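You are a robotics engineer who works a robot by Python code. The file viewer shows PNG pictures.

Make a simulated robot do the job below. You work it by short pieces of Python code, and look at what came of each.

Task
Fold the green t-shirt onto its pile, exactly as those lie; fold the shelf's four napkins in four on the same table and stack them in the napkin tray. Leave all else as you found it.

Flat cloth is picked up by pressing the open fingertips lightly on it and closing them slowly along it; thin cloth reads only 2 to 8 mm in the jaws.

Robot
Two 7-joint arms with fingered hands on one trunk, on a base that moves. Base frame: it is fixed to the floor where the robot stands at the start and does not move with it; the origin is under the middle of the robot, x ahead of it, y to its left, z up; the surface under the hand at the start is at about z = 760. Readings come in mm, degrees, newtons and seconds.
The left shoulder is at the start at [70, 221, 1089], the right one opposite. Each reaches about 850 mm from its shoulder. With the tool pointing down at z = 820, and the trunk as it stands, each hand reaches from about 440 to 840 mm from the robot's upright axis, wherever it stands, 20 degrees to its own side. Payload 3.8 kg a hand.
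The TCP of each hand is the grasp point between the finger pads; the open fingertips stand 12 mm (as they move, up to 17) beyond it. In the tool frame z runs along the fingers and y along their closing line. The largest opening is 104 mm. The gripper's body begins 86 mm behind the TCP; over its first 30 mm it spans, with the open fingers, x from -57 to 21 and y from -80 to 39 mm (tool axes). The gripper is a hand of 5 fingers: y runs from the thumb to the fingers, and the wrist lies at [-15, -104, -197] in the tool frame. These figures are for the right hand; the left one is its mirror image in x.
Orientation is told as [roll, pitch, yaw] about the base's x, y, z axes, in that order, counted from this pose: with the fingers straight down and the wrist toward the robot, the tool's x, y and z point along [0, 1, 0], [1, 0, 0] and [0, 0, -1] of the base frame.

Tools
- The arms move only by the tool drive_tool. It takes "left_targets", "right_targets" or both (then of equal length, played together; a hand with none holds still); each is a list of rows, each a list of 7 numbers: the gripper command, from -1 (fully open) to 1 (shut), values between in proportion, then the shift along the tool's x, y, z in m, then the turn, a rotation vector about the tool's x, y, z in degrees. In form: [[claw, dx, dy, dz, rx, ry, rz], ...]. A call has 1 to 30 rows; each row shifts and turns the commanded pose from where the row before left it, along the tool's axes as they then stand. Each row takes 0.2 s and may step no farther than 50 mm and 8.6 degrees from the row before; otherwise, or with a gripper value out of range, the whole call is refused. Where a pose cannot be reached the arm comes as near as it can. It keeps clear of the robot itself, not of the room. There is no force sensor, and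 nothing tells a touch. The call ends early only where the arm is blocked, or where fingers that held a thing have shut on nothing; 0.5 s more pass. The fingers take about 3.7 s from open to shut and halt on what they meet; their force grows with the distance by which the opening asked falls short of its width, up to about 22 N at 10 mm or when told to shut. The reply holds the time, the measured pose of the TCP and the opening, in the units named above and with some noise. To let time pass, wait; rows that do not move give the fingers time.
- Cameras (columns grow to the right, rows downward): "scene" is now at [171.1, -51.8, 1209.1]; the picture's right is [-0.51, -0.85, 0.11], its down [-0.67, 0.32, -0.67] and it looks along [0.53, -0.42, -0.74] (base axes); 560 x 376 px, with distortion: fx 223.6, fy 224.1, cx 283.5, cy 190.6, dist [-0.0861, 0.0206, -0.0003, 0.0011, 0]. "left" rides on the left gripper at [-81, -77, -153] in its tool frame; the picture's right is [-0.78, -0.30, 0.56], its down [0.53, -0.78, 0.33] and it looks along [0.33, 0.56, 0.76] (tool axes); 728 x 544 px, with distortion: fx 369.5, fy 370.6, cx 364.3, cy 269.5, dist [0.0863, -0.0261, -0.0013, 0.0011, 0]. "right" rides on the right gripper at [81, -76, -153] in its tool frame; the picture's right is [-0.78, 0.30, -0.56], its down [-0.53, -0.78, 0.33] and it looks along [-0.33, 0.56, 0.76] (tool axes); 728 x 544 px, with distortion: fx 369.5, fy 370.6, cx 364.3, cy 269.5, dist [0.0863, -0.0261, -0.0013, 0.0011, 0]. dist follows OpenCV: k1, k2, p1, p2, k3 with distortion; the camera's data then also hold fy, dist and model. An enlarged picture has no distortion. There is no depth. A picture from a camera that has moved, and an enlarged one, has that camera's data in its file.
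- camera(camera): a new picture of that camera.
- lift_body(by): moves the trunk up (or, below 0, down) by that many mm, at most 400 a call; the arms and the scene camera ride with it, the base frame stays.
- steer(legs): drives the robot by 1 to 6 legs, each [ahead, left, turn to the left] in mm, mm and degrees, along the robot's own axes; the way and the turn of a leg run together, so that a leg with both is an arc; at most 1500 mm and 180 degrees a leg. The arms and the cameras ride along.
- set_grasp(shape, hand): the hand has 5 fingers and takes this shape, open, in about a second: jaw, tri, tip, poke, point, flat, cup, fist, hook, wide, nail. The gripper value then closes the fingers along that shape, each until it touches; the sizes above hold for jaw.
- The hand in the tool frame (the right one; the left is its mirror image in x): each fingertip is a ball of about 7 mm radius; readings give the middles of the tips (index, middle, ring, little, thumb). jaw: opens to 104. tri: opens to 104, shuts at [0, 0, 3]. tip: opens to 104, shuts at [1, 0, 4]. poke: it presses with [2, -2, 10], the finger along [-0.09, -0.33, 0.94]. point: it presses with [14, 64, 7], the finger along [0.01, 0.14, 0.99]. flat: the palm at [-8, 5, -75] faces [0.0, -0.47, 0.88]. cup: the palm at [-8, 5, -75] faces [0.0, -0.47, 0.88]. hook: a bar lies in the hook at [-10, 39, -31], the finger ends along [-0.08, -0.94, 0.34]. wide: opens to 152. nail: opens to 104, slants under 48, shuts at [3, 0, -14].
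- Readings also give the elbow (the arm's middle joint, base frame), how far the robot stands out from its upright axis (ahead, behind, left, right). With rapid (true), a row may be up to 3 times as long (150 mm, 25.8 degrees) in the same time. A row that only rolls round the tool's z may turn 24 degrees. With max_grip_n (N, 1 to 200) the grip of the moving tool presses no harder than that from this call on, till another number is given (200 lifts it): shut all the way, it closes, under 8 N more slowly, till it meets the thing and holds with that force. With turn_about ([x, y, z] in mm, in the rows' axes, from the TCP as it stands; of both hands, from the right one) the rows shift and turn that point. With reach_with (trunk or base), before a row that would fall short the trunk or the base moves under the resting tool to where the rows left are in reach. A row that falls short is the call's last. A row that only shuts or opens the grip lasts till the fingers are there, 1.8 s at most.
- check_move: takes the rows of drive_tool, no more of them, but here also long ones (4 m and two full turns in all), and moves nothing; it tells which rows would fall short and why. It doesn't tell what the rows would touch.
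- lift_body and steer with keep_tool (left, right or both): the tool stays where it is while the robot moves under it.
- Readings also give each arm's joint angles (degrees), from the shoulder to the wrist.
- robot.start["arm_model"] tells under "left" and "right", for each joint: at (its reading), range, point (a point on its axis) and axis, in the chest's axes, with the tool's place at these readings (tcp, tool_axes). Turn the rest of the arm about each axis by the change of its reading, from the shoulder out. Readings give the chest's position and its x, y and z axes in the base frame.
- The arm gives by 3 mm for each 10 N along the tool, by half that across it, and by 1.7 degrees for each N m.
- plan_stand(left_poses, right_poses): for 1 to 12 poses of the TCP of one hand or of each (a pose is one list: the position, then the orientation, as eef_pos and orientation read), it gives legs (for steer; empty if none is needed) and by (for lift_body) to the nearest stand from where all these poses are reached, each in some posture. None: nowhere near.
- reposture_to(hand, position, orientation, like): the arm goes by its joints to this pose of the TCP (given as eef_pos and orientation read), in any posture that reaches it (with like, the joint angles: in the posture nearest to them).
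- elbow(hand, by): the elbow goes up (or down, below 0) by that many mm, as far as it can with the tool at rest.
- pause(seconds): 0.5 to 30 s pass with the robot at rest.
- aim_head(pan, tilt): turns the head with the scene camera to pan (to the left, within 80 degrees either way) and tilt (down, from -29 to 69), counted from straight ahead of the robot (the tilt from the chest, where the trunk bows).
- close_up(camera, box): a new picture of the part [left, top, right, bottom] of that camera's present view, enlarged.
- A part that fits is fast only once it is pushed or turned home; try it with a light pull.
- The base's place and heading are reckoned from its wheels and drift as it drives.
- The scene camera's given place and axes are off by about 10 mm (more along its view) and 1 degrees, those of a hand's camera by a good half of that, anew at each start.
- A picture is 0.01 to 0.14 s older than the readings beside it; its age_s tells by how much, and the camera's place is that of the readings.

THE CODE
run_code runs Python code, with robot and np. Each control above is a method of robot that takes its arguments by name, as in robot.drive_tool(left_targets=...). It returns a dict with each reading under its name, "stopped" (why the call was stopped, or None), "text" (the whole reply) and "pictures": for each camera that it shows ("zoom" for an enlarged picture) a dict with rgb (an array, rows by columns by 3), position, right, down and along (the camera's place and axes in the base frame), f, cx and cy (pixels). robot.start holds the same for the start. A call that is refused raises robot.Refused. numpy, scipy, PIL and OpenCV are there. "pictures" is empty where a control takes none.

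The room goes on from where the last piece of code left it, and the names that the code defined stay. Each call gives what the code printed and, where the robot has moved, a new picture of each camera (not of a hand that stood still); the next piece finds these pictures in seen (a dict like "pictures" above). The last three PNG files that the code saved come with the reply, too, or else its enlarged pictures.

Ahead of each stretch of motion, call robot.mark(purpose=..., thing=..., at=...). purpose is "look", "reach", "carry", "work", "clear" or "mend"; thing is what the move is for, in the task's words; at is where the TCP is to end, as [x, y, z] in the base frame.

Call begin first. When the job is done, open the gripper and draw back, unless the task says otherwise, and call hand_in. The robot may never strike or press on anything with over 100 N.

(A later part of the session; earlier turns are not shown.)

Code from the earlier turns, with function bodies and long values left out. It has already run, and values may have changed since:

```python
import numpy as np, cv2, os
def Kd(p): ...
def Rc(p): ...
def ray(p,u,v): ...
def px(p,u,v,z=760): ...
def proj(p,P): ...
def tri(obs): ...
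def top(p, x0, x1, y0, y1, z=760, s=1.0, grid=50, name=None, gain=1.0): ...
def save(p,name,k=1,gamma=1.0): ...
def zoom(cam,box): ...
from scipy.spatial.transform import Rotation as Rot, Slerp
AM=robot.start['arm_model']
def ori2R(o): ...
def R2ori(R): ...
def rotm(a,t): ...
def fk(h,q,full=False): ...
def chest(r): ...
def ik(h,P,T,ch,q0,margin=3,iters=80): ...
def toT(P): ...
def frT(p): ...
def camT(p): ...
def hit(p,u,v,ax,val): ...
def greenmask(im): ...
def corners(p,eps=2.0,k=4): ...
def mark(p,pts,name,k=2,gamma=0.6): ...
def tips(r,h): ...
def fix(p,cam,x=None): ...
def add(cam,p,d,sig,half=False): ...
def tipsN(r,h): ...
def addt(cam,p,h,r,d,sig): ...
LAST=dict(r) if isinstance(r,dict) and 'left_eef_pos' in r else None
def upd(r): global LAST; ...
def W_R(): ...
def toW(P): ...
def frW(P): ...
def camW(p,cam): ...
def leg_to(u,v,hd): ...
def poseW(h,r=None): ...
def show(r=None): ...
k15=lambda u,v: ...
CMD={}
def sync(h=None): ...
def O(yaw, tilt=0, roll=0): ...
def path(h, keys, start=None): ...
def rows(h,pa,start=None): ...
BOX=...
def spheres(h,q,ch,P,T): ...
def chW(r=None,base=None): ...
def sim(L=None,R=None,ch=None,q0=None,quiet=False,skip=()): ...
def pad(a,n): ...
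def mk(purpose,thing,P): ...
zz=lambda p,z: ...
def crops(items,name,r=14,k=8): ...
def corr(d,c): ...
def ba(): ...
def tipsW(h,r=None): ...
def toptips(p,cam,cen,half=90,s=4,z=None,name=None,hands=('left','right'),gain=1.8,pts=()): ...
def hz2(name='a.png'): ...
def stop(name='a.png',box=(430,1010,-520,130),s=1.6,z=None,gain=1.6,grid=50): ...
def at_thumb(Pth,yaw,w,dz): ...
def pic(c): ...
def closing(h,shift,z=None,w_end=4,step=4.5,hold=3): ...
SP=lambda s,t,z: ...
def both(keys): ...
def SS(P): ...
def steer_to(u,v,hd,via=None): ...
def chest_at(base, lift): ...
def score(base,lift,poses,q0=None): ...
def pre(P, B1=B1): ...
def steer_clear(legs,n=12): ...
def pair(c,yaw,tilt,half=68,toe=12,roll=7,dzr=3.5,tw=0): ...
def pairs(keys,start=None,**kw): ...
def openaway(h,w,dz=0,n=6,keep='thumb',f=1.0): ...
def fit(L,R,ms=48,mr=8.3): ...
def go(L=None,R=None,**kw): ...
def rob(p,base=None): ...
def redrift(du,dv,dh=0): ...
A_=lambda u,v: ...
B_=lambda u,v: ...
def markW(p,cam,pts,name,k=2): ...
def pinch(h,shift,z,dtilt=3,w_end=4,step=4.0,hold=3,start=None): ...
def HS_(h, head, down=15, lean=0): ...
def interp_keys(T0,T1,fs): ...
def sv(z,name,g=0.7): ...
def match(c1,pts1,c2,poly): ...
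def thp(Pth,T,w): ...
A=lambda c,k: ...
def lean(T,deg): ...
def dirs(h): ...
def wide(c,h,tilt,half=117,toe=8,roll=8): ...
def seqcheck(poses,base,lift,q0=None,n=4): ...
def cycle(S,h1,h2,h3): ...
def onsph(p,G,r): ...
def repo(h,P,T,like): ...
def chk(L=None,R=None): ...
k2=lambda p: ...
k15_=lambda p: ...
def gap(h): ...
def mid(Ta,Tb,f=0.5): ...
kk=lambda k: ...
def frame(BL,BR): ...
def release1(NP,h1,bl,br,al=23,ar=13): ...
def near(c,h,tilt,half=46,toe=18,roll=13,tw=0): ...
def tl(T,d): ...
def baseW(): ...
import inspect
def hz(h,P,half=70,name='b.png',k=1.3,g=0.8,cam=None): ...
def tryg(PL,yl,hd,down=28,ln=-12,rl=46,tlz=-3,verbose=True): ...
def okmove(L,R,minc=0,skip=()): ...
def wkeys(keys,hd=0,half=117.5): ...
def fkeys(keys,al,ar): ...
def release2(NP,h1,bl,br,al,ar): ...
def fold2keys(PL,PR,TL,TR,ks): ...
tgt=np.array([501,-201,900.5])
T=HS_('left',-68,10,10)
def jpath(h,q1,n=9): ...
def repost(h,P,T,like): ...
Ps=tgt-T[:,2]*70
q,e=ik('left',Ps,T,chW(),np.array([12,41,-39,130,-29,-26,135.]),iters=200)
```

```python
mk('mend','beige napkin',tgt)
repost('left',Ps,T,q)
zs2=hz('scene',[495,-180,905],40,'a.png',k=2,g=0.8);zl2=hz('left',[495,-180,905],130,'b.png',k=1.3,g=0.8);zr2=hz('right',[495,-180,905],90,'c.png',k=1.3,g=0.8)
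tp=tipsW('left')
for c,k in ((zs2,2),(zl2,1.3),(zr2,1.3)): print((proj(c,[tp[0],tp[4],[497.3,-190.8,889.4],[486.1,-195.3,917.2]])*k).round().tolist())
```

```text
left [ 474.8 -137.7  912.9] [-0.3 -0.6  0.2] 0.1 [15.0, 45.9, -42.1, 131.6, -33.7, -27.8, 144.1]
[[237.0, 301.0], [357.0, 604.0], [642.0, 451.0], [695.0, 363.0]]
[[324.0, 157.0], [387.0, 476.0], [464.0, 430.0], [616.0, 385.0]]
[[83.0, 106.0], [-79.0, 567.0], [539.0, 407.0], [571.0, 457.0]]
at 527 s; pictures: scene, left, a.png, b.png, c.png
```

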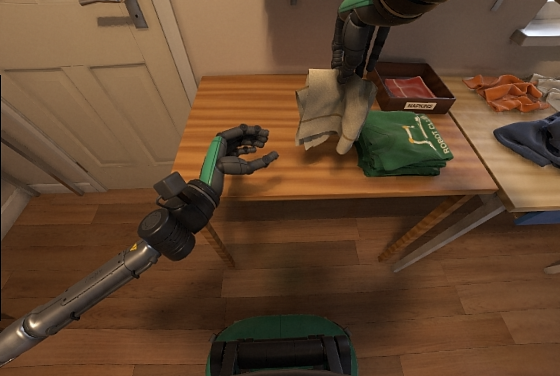

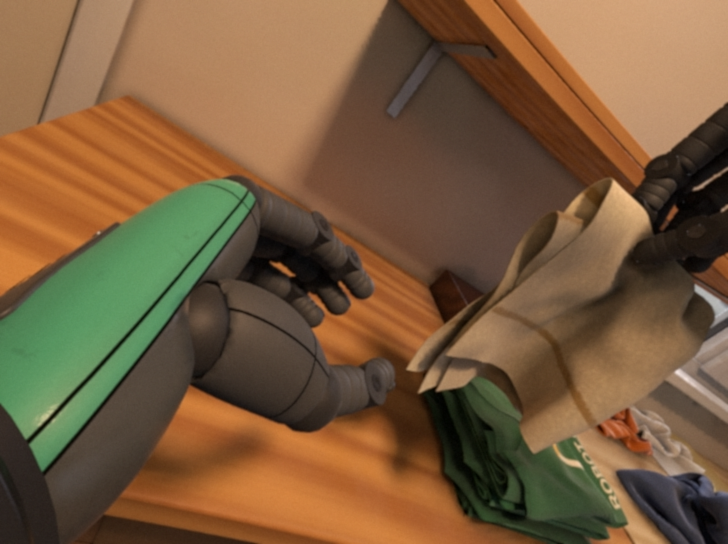

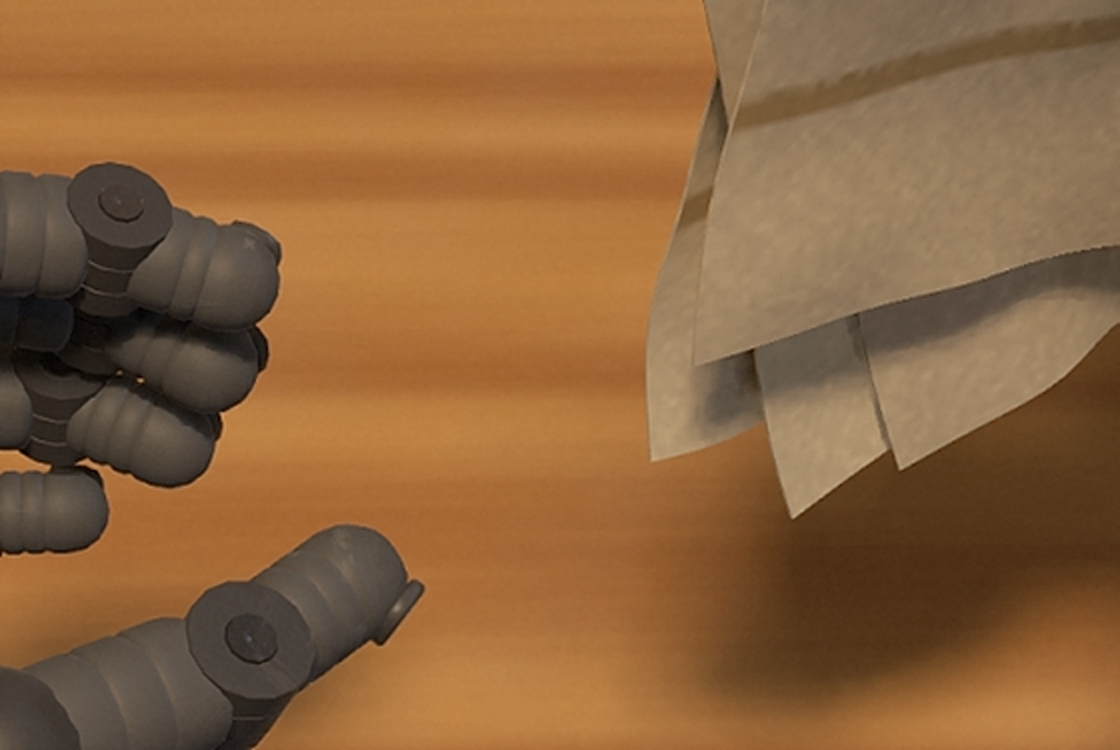

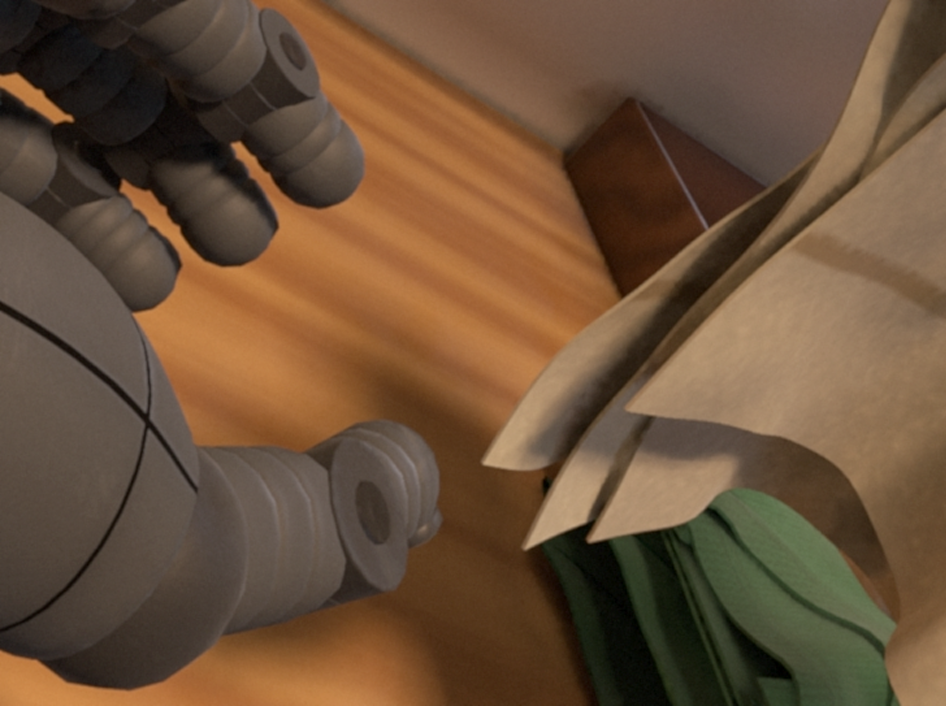

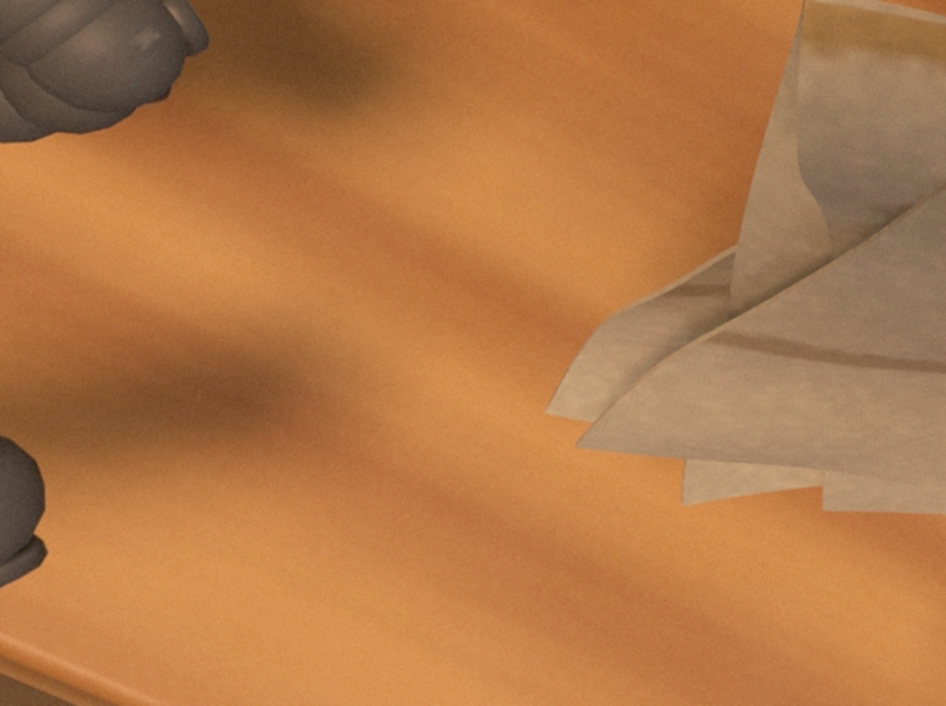

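```python
S=A(zs2,2);Lc=A(zl2,1.3);Rr=A(zr2,1.3);Pl,Tl_=poseW('left')
for k,(s,l,r) in {'ply4':((651,462),(482,462),(546,413)),'ply3':((792,518),(524,549),(683,505)),'ply1':((694,365),(626,409),(576,446))}.items():
    b=tri([S(s[0]+5,s[1]+26),Lc(*l),Rr(r[0]-48,r[1]+54)]);print(k,b,'tool',(Tl_.T@(b[0]-Pl)).round(1),tri([S(*s),Lc(*l),Rr(*r)]))
```

```text
ply4 (array([ 488.7, -191. ,  891.1]), [0.8, 0.3, 0.6]) tool [10.5 -9.1 57.6] (array([ 495.1, -192.8,  888.9]), [1.0, 3.0, 2.2])
ply3 (array([ 488.5, -212.2,  878.5]), [0.8, 0.2, 0.7]) tool [ 18.  -18.6  79.1] (array([ 495.2, -214.5,  876. ]), [1.3, 3.3, 2.4])
ply1 (array([ 480.1, -194.4,  917.8]), [0.8, 0.1, 0.7]) tool [-17.  -13.6  52.9] (array([ 485.6, -196. ,  916.6]), [1.0, 3.0, 2.1])
at 527 s; pictures: none, as the robot has not moved
```

```python
tgt=np.array([492.7,-200.5,901.5]);T=CMD['left'][1];Pg=tgt-T[:,2]*3
L=path('left',[(2,Pg-T[:,2]*25+[0,0,-2],T,26),(2,Pg,T,24)])
L+=path('left',[(5,Pg+T[:,1]*1,T,4)],start=L[-1]);L+=[[L[-1][0],T,0.]]*3
if okmove(L,None):
    go(L,None,max_grip_n=16);print(gap('left'))
    zs2=hz('scene',tgt,35,'a.png',k=2,g=0.8);zl2=hz('left',tgt,110,'b.png',k=1.3,g=0.8)
```

```text
ik {'left': (np.float64(0.2), 11), 'right': (0, 0)} near {} {'left': [22, 34, -50, 123, -34, -31, 139], 'right': [94, 48, -63, 124, 57, -96, 66]}
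12 ['every row is in reach']
left at [ 492.4 -197.7  902.3] off [-0.1 -0.3  0.1] 0.2 w 4.8
[12.2 14.2]
at 531 s; pictures: scene, left, a.png, b.png
```

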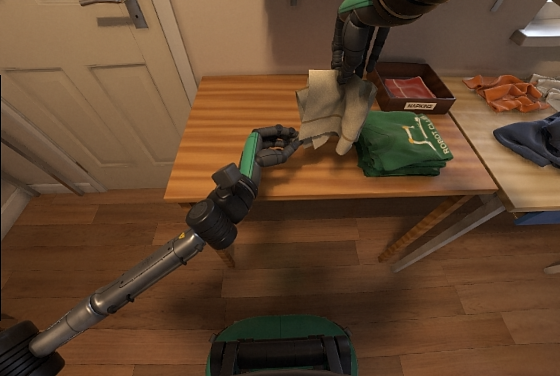

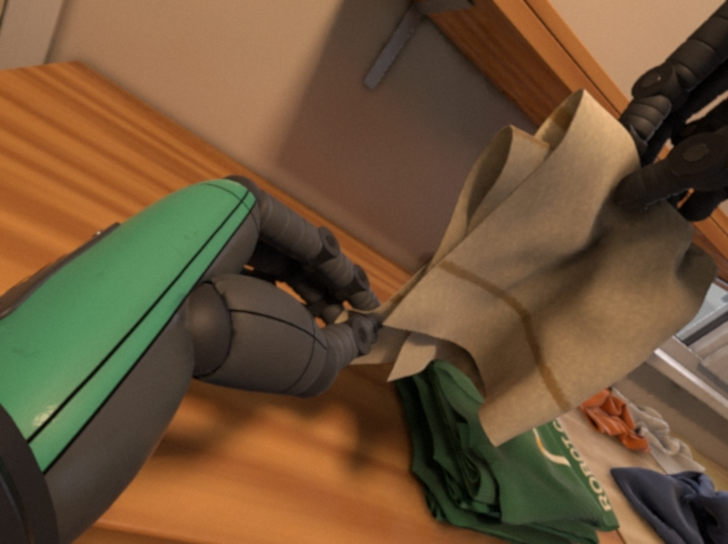

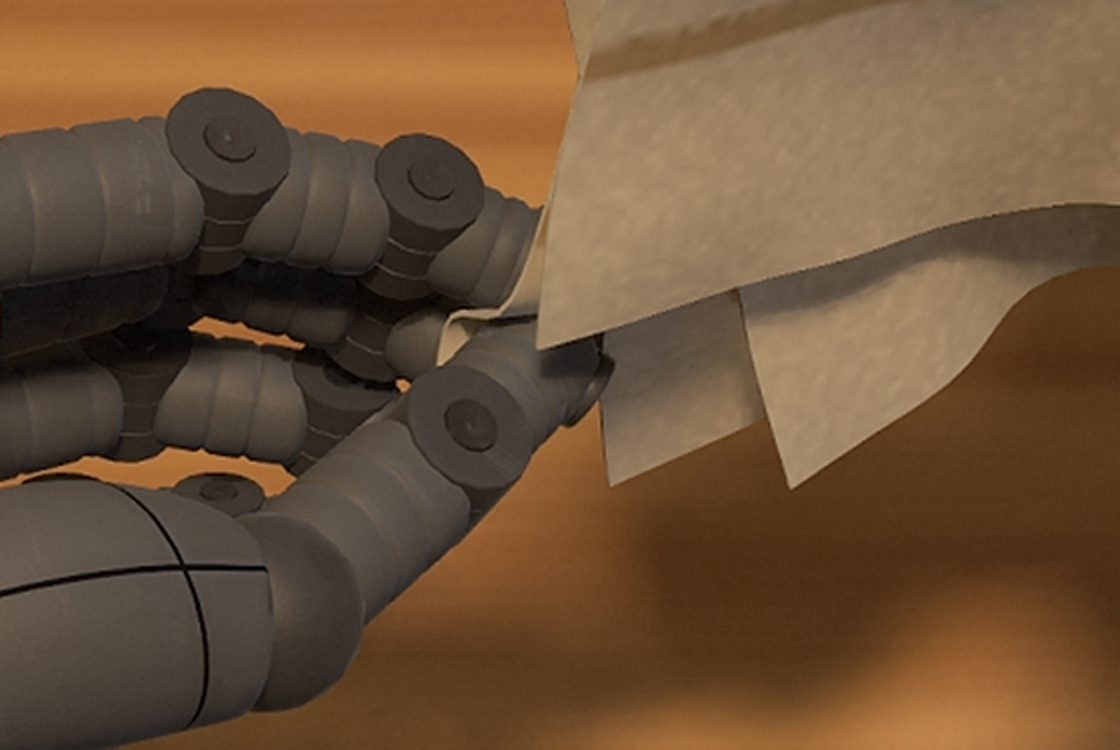

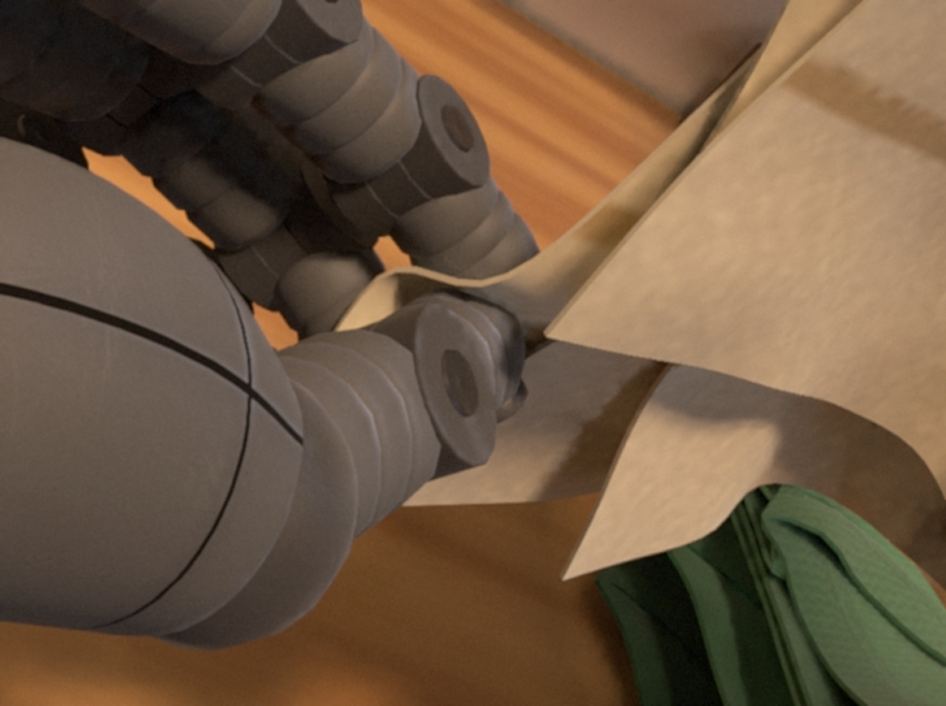

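```python
TL0=CMD['left'][1];TLe=O(-20,-5,35);PR0,TR0,_=CMD['right']
L=path('left',[(5,[520,-155,965],mid(TL0,TLe,0.3),0),(5,[525,-150,1005],mid(TL0,TLe,0.58),0),(8,[555,-120,1020],TLe,0)])
TRs=mid(TR0,HS_('right',55,30,-12),0.75)
R=path('right',[(5,PR0,TR0,0),(3,PR0+[0,-4,0],TR0,26),(3,PR0+[-10,-45,14],mid(TR0,TRs,0.25),38),(7,[490,-345,900],TRs,42)])
print([round(np.linalg.norm(a[0]-b[0])) for a,b in zip(L,R)])
okmove(L,R)
```

```text
[134, 129, 126, 124, 122, 119, 117, 116, 126, 145, 161, 171, 182, 193, 206, 222, 241, 263]
ik {'left': (np.float64(0.1), 0), 'right': (np.float64(0.2), 16)} near {'arms': (-10, 7, 'hand10', 'hand10')} {'left': [108, 16, -83, 96, 52, -104, 39], 'right': [58, 91, -70, 138, 8, -31, 126]}
18 ['every row is in reach']
NOT RUN
at 531 s; pictures: scene
```

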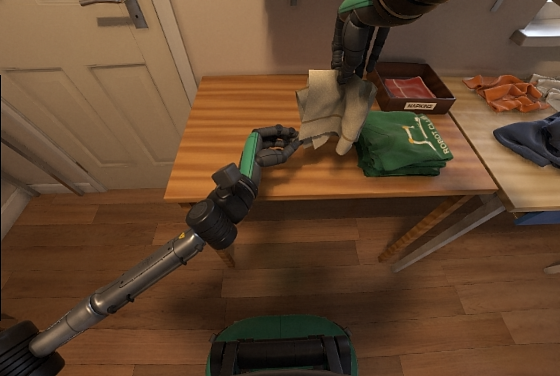

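```python
L=path('left',[(3,[505,-170,935],mid(TL0,TLe,0.1),0),(4,[515,-140,965],mid(TL0,TLe,0.28),0),(5,[535,-120,1005],mid(TL0,TLe,0.62),0),(6,[555,-120,1020],TLe,0)])
R=path('right',[(3,PR0,TR0,6),(2,PR0+[0,-6,4],TR0,26),(3,PR0+[-8,-60,18],mid(TR0,TRs,0.25),38),(8,[490,-350,905],TRs,42)])
print([round(np.linalg.norm(a[0]-b[0])) for a,b in zip(L,R)])
if okmove(L,R):
    mk('mend','beige napkin',L[-1][0]);go(L,R);print(gap('left'))
    upd(robot.lift_body(by=140));sync();CMD['left'][2]=0.;upd(robot.pause(seconds=3))
    print(poseW('left')[0].round(1),poseW('right')[0].round(1),gap('left'),LAST['left_joint angles'],LAST['right_joint angles'])
```

```text
[135, 131, 129, 131, 138, 155, 180, 198, 206, 214, 220, 225, 230, 238, 249, 263]
ik {'left': (np.float64(0.0), 17), 'right': (np.float64(0.2), 14)} near {} {'left': [108, 16, -83, 96, 52, -104, 39], 'right': [61, 92, -71, 138, 10, -30, 125]}
18 ['every row is in reach']
left at [ 555.7 -119.9 1020.3] off [0.7 0.1 0.3] 0.1 w 1.6
right at [ 489.2 -349.3  905.4] off [-0.8  0.7  0.4] 0.3 w 41.2
[11.  12.4]
[ 555.3 -119.7 1160.7] [ 489.6 -349.  1045.7] [11.  12.4] [81.2, 9.1, -63.1, 87.3, 27.9, -109.2, 21.4] [31.2, 82.9, -47.1, 130.0, 17.9, -31.0, 113.4]
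at 540 s; pictures: scene, right, left
```

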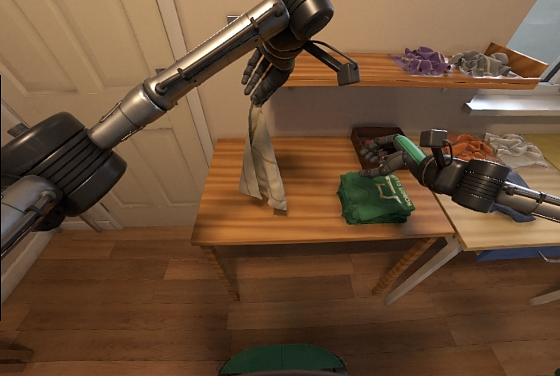

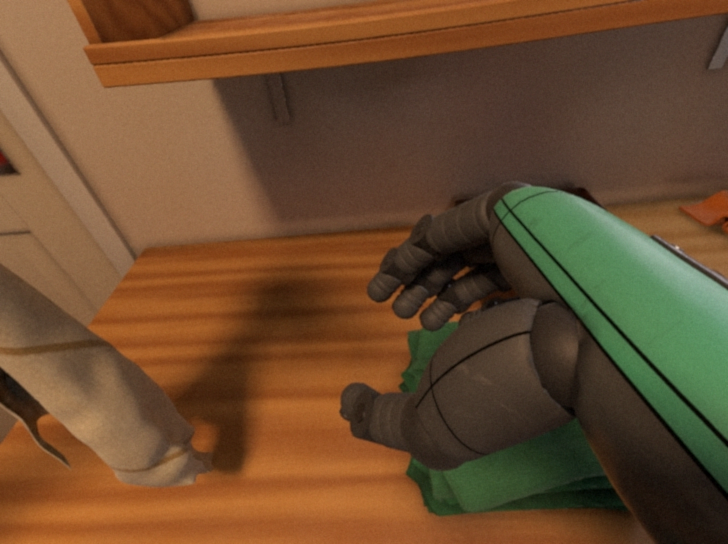

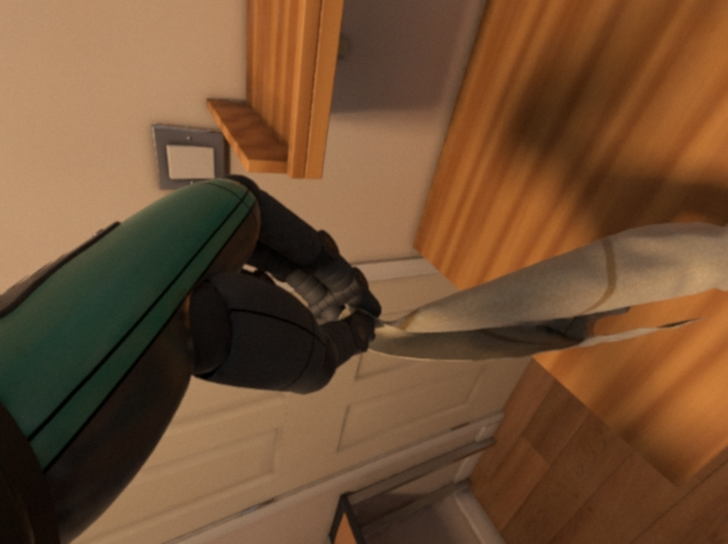

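```python
z=zoom('scene',[200,85,330,225]);save(z,'a.png',2,0.8);zs2=camW(z,'scene')
z=zoom('left',[330,180,728,420]);save(z,'b.png',1.4,0.8);zl2=camW(z,'left')
z=zoom('right',[0,250,260,520]);save(z,'c.png',1.3,0.7);zr2=camW(z,'right')
```

```text
at 540 s; pictures: a.png, b.png, c.png
```

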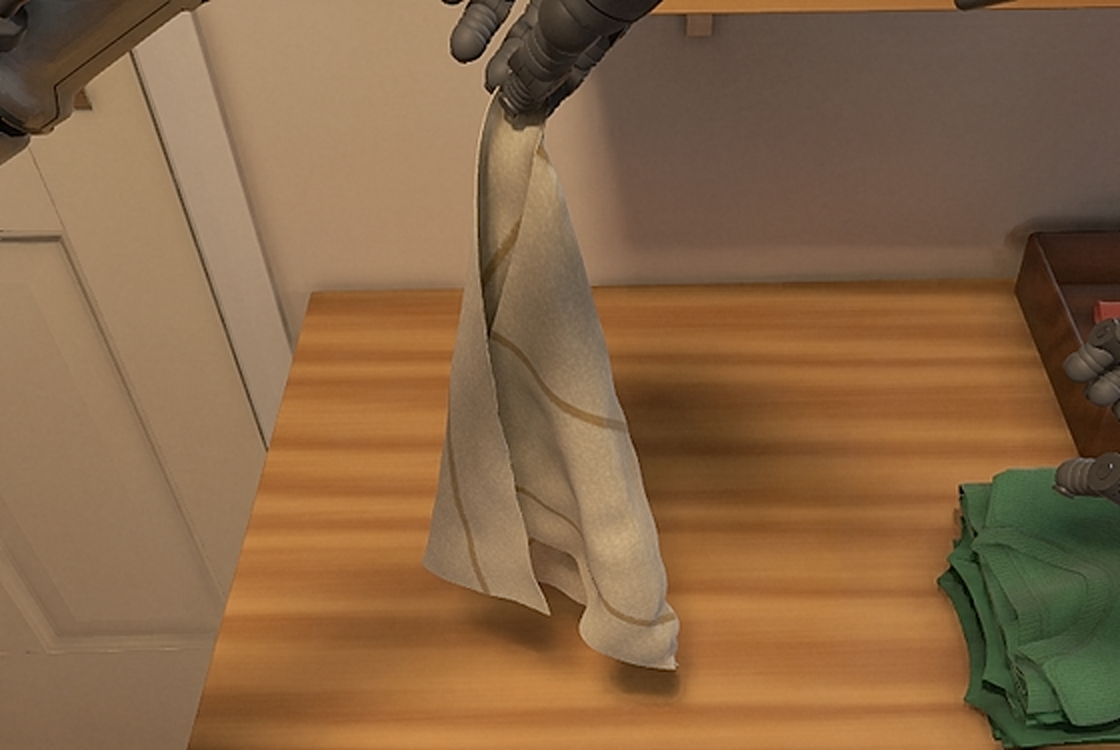

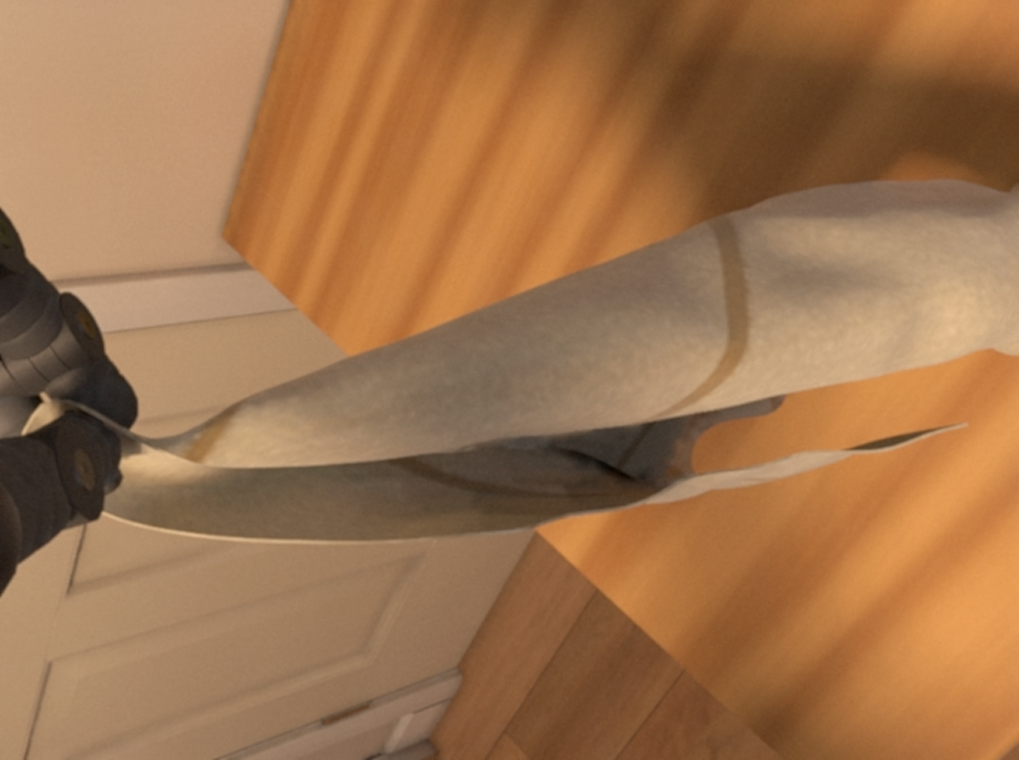

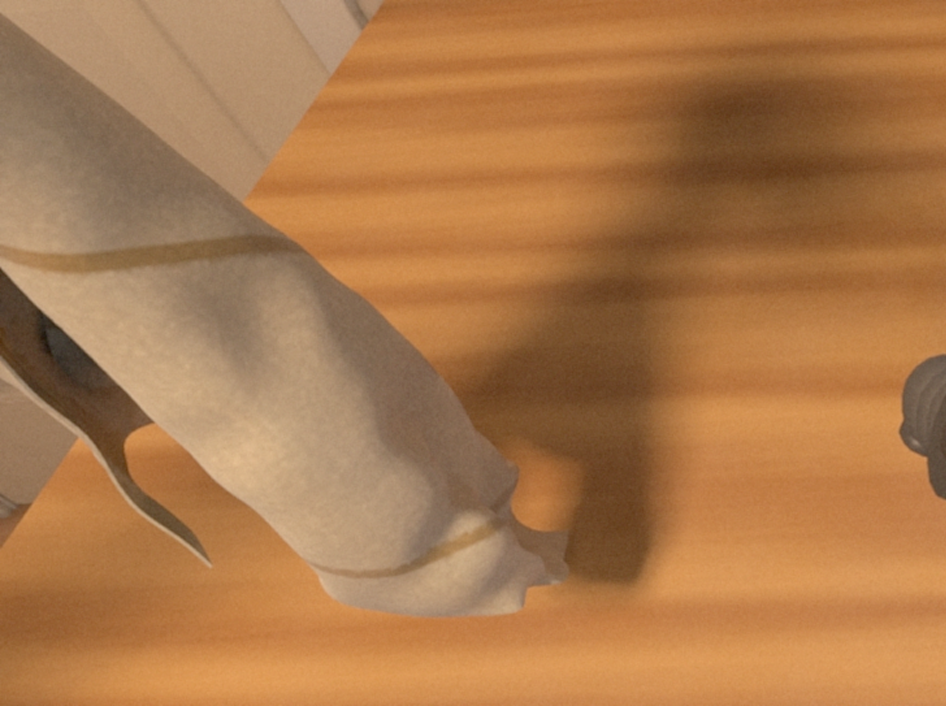

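```python
S=A(zs2,2);Lc=A(zl2,1.4);Rr=A(zr2,1.3)
print('BL',tri([S(548,614),Lc(968,425),Rr(211,566)]))
print('bottom',tri([S(676,668),Rr(523,608)]))
match(zs2,[kk(2)(p) for p in [(533,578),(524,530),(514,480),(497,400)]],zl2,[kk(1.4)(p) for p in [(968,425),(900,445),(830,463),(740,485),(660,502),(550,522),(400,540)]])
match(zs2,[kk(2)(p) for p in [(520,603),(488,594),(450,582),(424,565)]],zr2,[kk(1.3)(p) for p in [(211,566),(190,530),(150,500),(128,475),(124,445),(135,428),(150,424)]])
match(zs2,[kk(2)(p) for p in [(585,645),(610,660),(640,667)]],zr2,[kk(1.3)(p) for p in [(318,572),(330,595),(360,608),(430,616),(523,608)]])
```

```text
BL (array([ 511.1, -112.3,  905.9]), [1.2, 1.8, 1.7])
bottom (array([ 518. , -178.4,  844.9]), [1.5, 1.5])
(266.25, 288.75) -> [634. 320.] (array([ 516.3, -105.3,  927.9]), [0.1, 0.1])
(261.75, 264.75) -> [579. 334.] (array([ 518.9, -103.5,  960.9]), [0.0, 0.0])
(256.75, 239.75) -> [521. 348.] (array([ 521.8, -101.4,  992.1]), [0.0, 0.0])
(248.25, 199.75) -> [423. 367.] (array([ 528.1,  -97.8, 1035.6]), [0.1, 0.1])
(259.75, 301.25) -> [151. 416.] (array([524.1, -96.1, 899.2]), [0.0, 0.0])
(243.75, 296.75) -> [131. 396.] (array([535.5, -78.3, 894.4]), [0.1, 0.1])
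(224.75, 290.75) -> [107. 375.] (array([549. , -56.8, 890.1]), [0.1, 0.1])
(211.75, 282.25) -> [ 96. 346.] (array([564.1, -41.4, 888.1]), [0.0, 0.0])
(292.25, 322.25) -> [260. 460.] (array([ 516.3, -128.9,  870.3]), [0.0, 0.0])
(304.75, 329.75) -> [310. 471.] (array([ 517.1, -142.1,  854.4]), [0.1, 0.1])
(319.75, 333.25) -> [365. 471.] (array([ 521.1, -158.9,  841.1]), [0.1, 0.1])
at 540 s; pictures: none, as the robot has not moved
```

```python
match(zl2,[kk(1.4)(p) for p in [(622,466),(645,428)]],zs2,[kk(2)(p) for p in [(500,482),(515,488),(545,502),(578,530),(590,570)]])
match(zl2,[kk(1.4)(p) for p in [(692,470),(705,430),(780,402)]],zs2,[kk(2)(p) for p in [(510,532),(530,540),(560,550),(580,570),(583,604),(540,582)]])
tgt=np.array([520,-100,914.]);T=HS_('right',20,25,-10);Ps=tgt-T[:,2]*62
R=path('right',[(5,[470,-235,985],mid(CMD['right'][1],T,0.55),36),(6,Ps,T,28)])
if okmove(None,R):
    mk('reach','beige napkin',tgt);go(None,R);print(LAST['right_joint angles'])
    zs2=hz('scene',tgt+[-15,-10,10],36,'a.png',k=2,g=0.7);zr2=hz('right',tgt+[-15,-5,5],130,'b.png',k=1.3,g=0.7)
    z=zoom('left',[560,240,728,440]);save(z,'c.png',1.3,0.7);zl2=camW(z,'left')
    tp=tipsW('right')
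    for c,k in ((zs2,2),(zr2,1.3),(zl2,1.3)): print((proj(c,[tp[0],tp[4],[511.1,-112.3,905.9]])*k).round().tolist())
```

```text
(444.14285714285717, 332.7142857142857) -> [250. 241.] (array([547.3, -86.7, 975.4]), [8.5, 8.5])
(460.5714285714286, 305.5714285714286) -> [250. 241.] (array([557.5, -88.1, 960.1]), [3.6, 3.6])
(494.14285714285717, 335.5714285714286) -> [255. 266.] (array([539.1, -87.5, 950. ]), [10.8, 10.8])
(503.42857142857144, 307.0) -> [255. 266.] (array([551.5, -88.2, 932.4]), [6.9, 6.9])
(557.0, 287.0) -> [262. 269.] (array([ 544.4, -100.3,  928. ]), [0.0, 0.0])
ik {'left': (0, 0), 'right': (np.float64(0.3), 0)} near {} {'left': [81, 9, -63, 87, 28, -109, 21], 'right': [18, 11, -66, 102, -57, -87, 148]}
11 ['every row is in reach']
right at [ 467.7 -118.7  942. ] off [0.5 0.5 1.8] 0.4 w 28.4
[16.7, 10.4, -65.2, 101.7, -58.1, -85.8, 147.6]
[[718.0, 393.0], [502.0, 544.0], [599.0, 423.0]]
[[615.0, 141.0], [560.0, 443.0], [522.0, 361.0]]
[[980.0, 322.0], [1004.0, 545.0], [819.0, 277.0]]
at 543 s; pictures: scene, right, a.png, b.png, c.png
```

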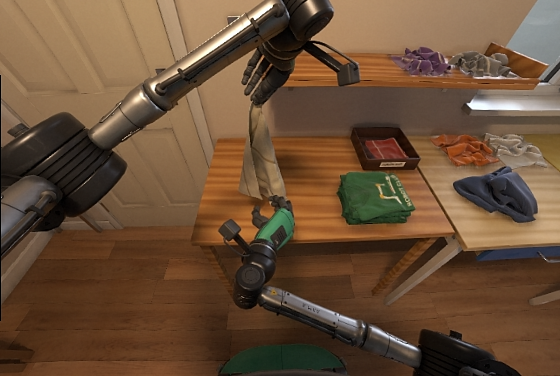

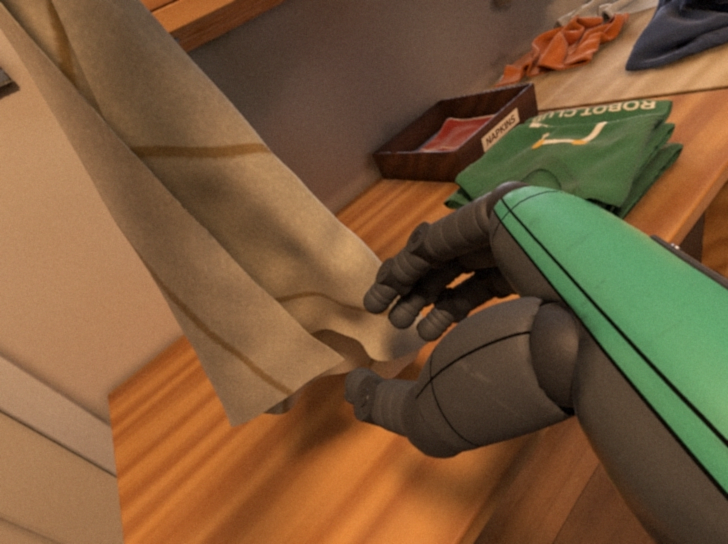

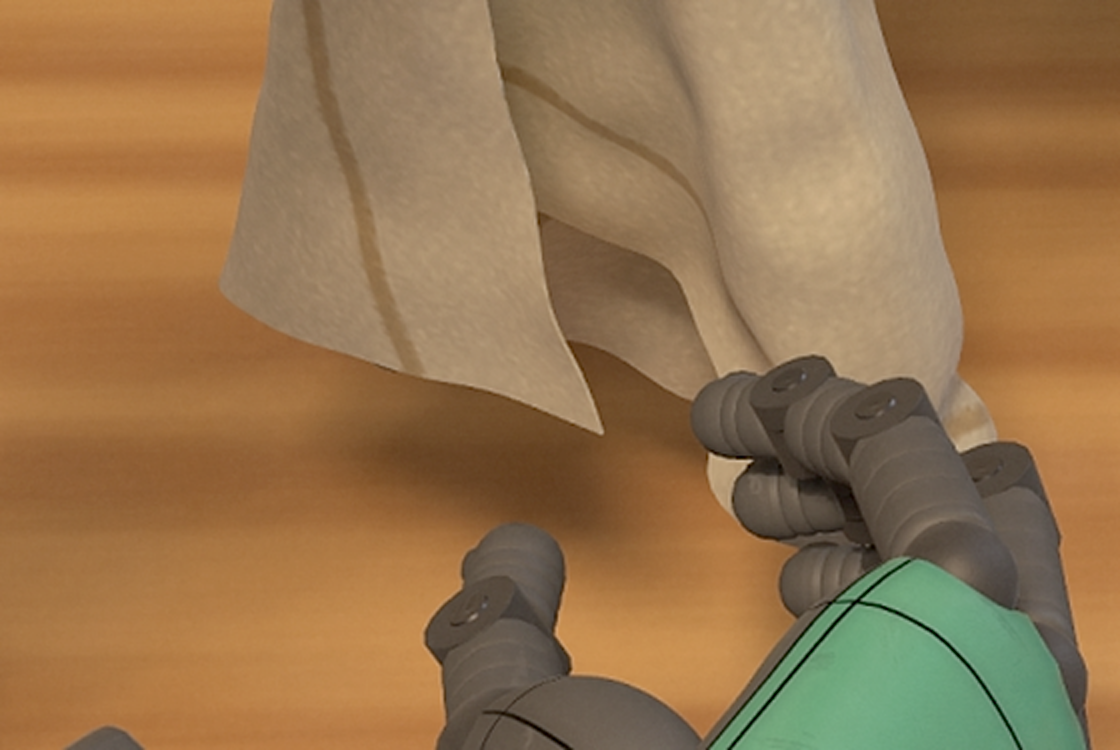

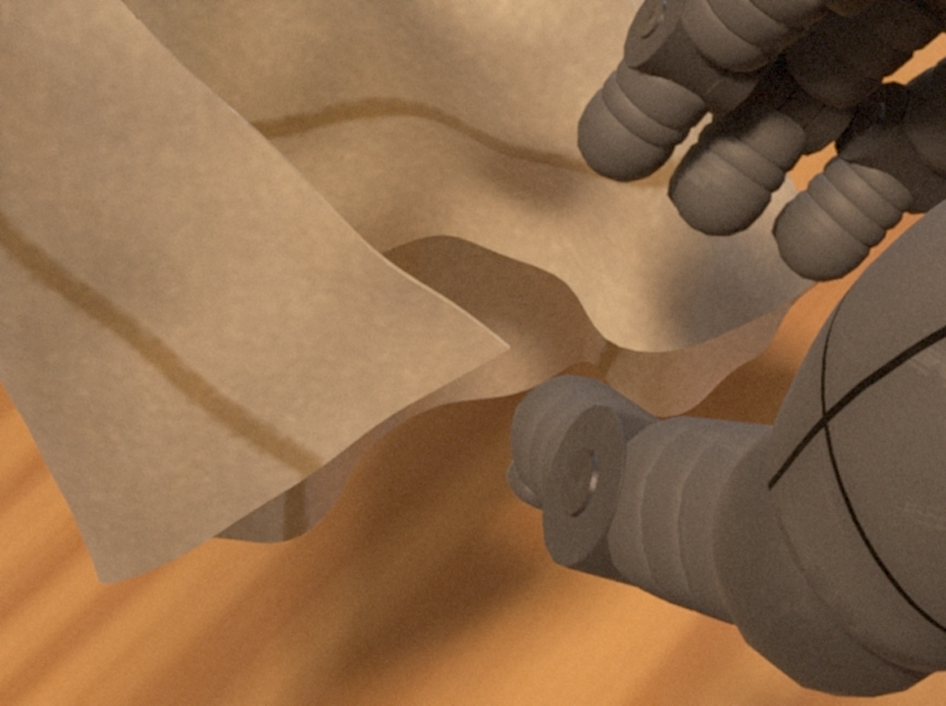

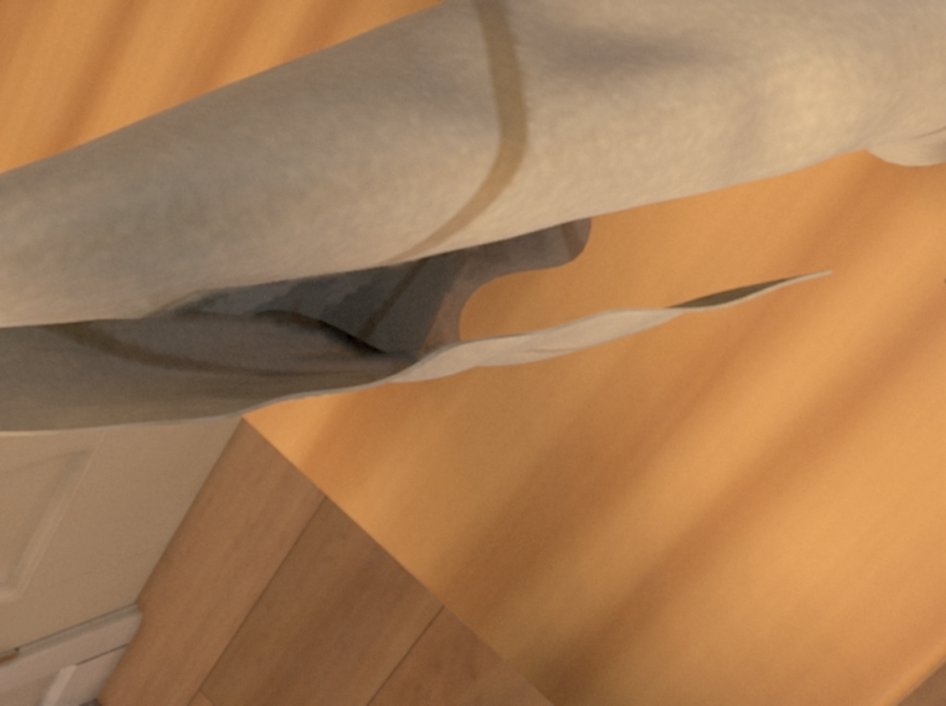

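```python
S=A(zs2,2);Rr=A(zr2,1.3);Lc=A(zl2,1.3);Pr,Tr_=poseW('right')
def c2(s,r): 
    b=tri([S(s[0]-14,s[1]-22),Rr(r[0]-6,r[1]+10)]);return b,(Tr_.T@(b[0]-Pr)).round(1)
print('BL',c2((603,434),(509,348)),tri([S(603,434),Rr(509,348),Lc(831,272)]))
print('stripe',c2((410,374),(317,470)));print('hem in',c2((673,270),(555,280)),c2((715,500),(620,347)))
match(zs2,[kk(2)((p[0]-14,p[1]-22)) for p in [(570,345),(548,290)]],zr2,[kk(1.3)((p[0]-6,p[1]+10)) for p in [(509,348),(440,292),(385,252),(320,190),(255,128)]])
```

```text
BL ((array([ 512.1, -110.5,  908.2]), [0.3, 0.3]), array([-13.1,   5.1,  54.6])) (array([ 510.3, -113.2,  907.2]), [2.1, 2.9, 1.6])
stripe ((array([531.8, -75.9, 903.4]), [0.2, 0.2]), array([ -0.4, -18.9,  84.1]))
hem in ((array([ 553.2, -127.9,  889. ]), [11.4, 11.4]), array([-22.2,  34.2,  92.5])) ((array([ 517.7, -128.6,  882.7]), [1.4, 1.4]), array([-39.7,  19.5,  64.5]))
(277.75, 161.25) -> [321. 223.] (array([ 514.9, -106.5,  928.9]), [0.0, 0.0])
(266.75, 133.75) -> [276. 187.] (array([ 515.4, -103.9,  942.7]), [0.1, 0.1])
at 543 s; pictures: none, as the robot has not moved
```

```python
tgt=np.array([520,-97.5,918]);T=CMD['right'][1];Pg=tgt-T[:,2]*2+T[:,0]*1
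R=path('right',[(2,Pg-T[:,2]*25+T[:,1]*5,T,28),(2,Pg+T[:,1]*1,T,27)])
R+=path('right',[(5,Pg,T,4)],start=R[-1]);R+=[[R[-1][0],T,0.]]*3
if okmove(None,R):
    go(None,R,max_grip_n=15);print(gap('right'))
    zs2=hz('scene',tgt,36,'a.png',k=2,g=0.7);zr2=hz('right',tgt,110,'b.png',k=1.3,g=0.7)
```

```text
ik {'left': (0, 0), 'right': (np.float64(0.3), 2)} near {} {'left': [81, 9, -63, 87, 28, -109, 21], 'right': [22, 4, -63, 87, -56, -80, 152]}
12 ['every row is in reach']
right at [518.1 -98.2 921.4] off [-0.5 -0.3  1.7] 0.4 w 0.0
[11. 12.]
at 549 s; pictures: scene, right, a.png, b.png
```

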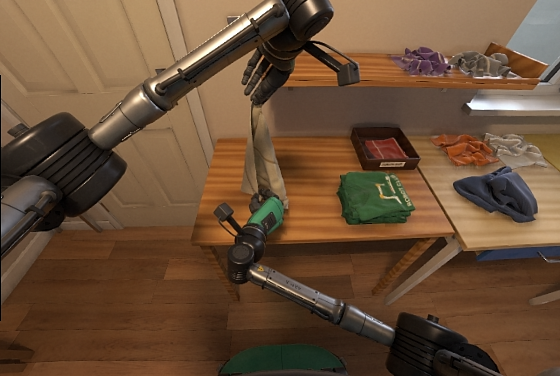

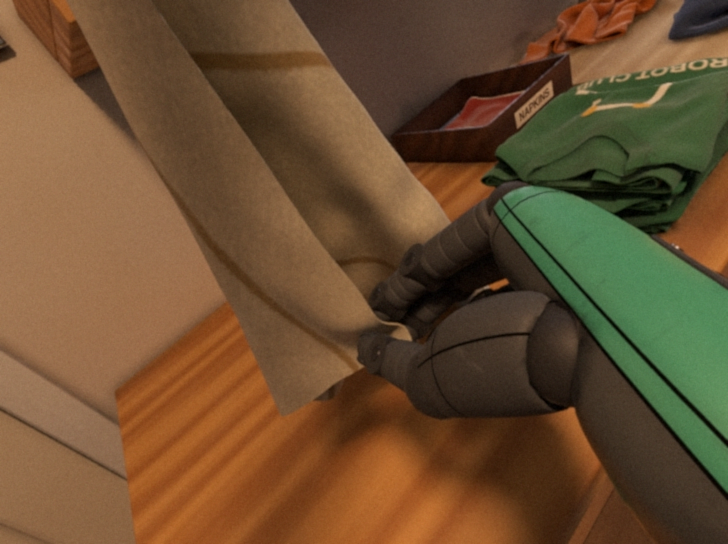

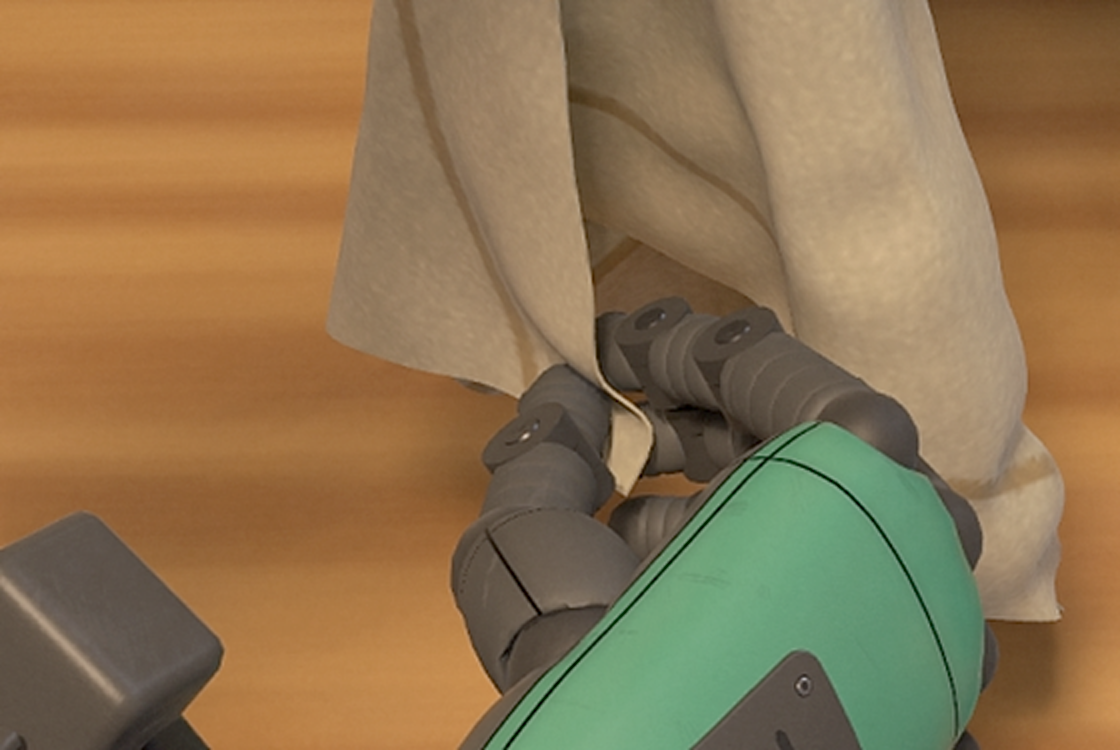

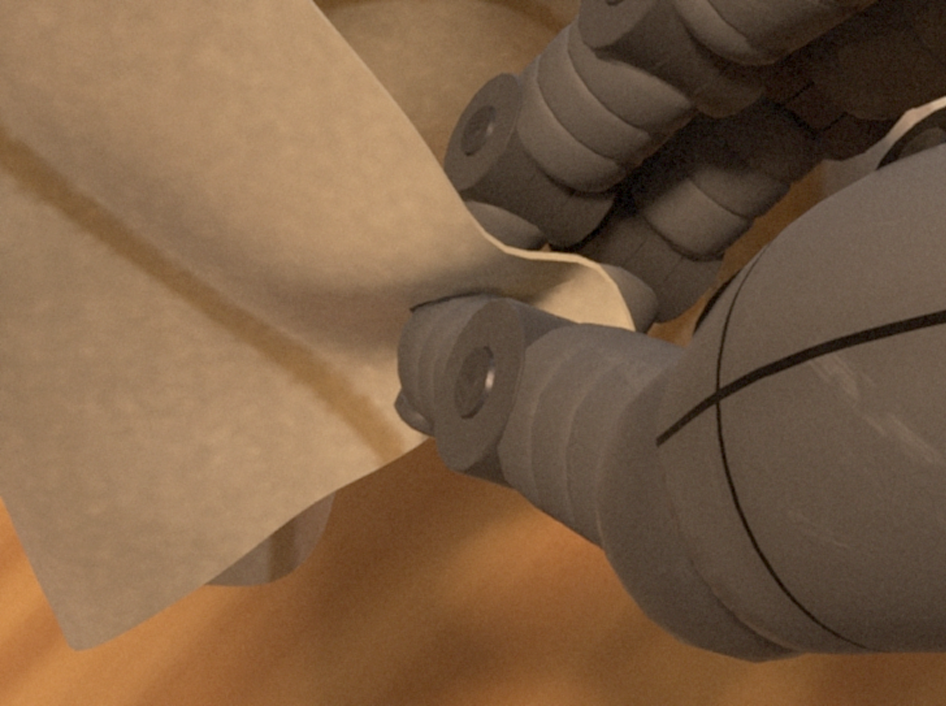

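```python
def Rv(deg,T): return Rot.from_euler('y',deg,degrees=True).as_matrix()@T
TL0=CMD['left'][1];TR0=CMD['right'][1]
TLs=Rv(-35,O(-90,50));print('index side',(-TLs[:,0]).round(2),'z',TLs[:,2].round(2));TRs=O(8,4,8)
L=path('left',[(5,[530,-80,1150],mid(TL0,TLs,0.35),0),(5,[485,-45,1138],mid(TL0,TLs,0.72),0),(5,[440,-35,1128],TLs,0)])
R=path('right',[(5,[480,-175,955],mid(TR0,TRs,0.33),0),(5,[462,-250,1035],mid(TR0,TRs,0.7),0),(5,[440,-278,1130],TRs,0)])
print([round(np.linalg.norm(a[0]-b[0])) for a,b in zip(L,R)])
okmove(L,R)
```

```text
index side [-0.82 -0.   -0.57] z [ 0.37 -0.77 -0.53]
[238, 233, 228, 225, 223, 222, 222, 225, 228, 231, 232, 235, 238, 241, 243]
ik {'left': (np.float64(0.2), 7), 'right': (np.float64(0.0), 14)} near {} {'left': [25, 54, -20, 108, 138, -62, -106], 'right': [57, 56, -41, 132, 58, -86, 54]}
15 ['every row is in reach']
at 549 s; pictures: scene
```

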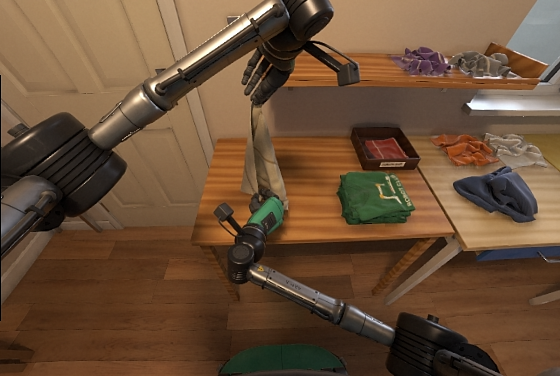

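```python
print(poseW('left')[0].round(1),poseW('right')[0].round(1),gap('left'),gap('right'),L[0][0].round(),R[0][0].round())
if okmove(L,R):
    mk('carry','beige napkin',L[-1][0]);go(L,R);print(gap('left'),gap('right'),LAST['left_joint angles'],LAST['right_joint angles'])
    save(pic('scene'),'a.png',2,0.8)
```

```text
[ 555.3 -119.6 1160.8] [518.1 -98.2 921.4] [11.  12.4] [11. 12.] [ 552. -112. 1158.] [ 509. -113.  923.]
ik {'left': (np.float64(0.2), 7), 'right': (np.float64(0.0), 14)} near {} {'left': [25, 54, -20, 108, 138, -62, -106], 'right': [57, 56, -41, 132, 58, -86, 54]}
15 ['every row is in reach']
left at [ 439.5  -34.6 1129. ] off [-0.5  0.4  1. ] 0.3 w 1.6
right at [ 439.9 -277.8 1131.6] off [-0.1  0.2  1.6] 0.0 w 0.0
[10.5 10.7] [10.2 12.8] [24.3, 54.1, -19.3, 108.6, 138.4, -61.8, -106.1] [57.8, 56.3, -41.2, 131.8, 58.1, -86.0, 54.3]
at 553 s; pictures: scene, right, left, a.png
```

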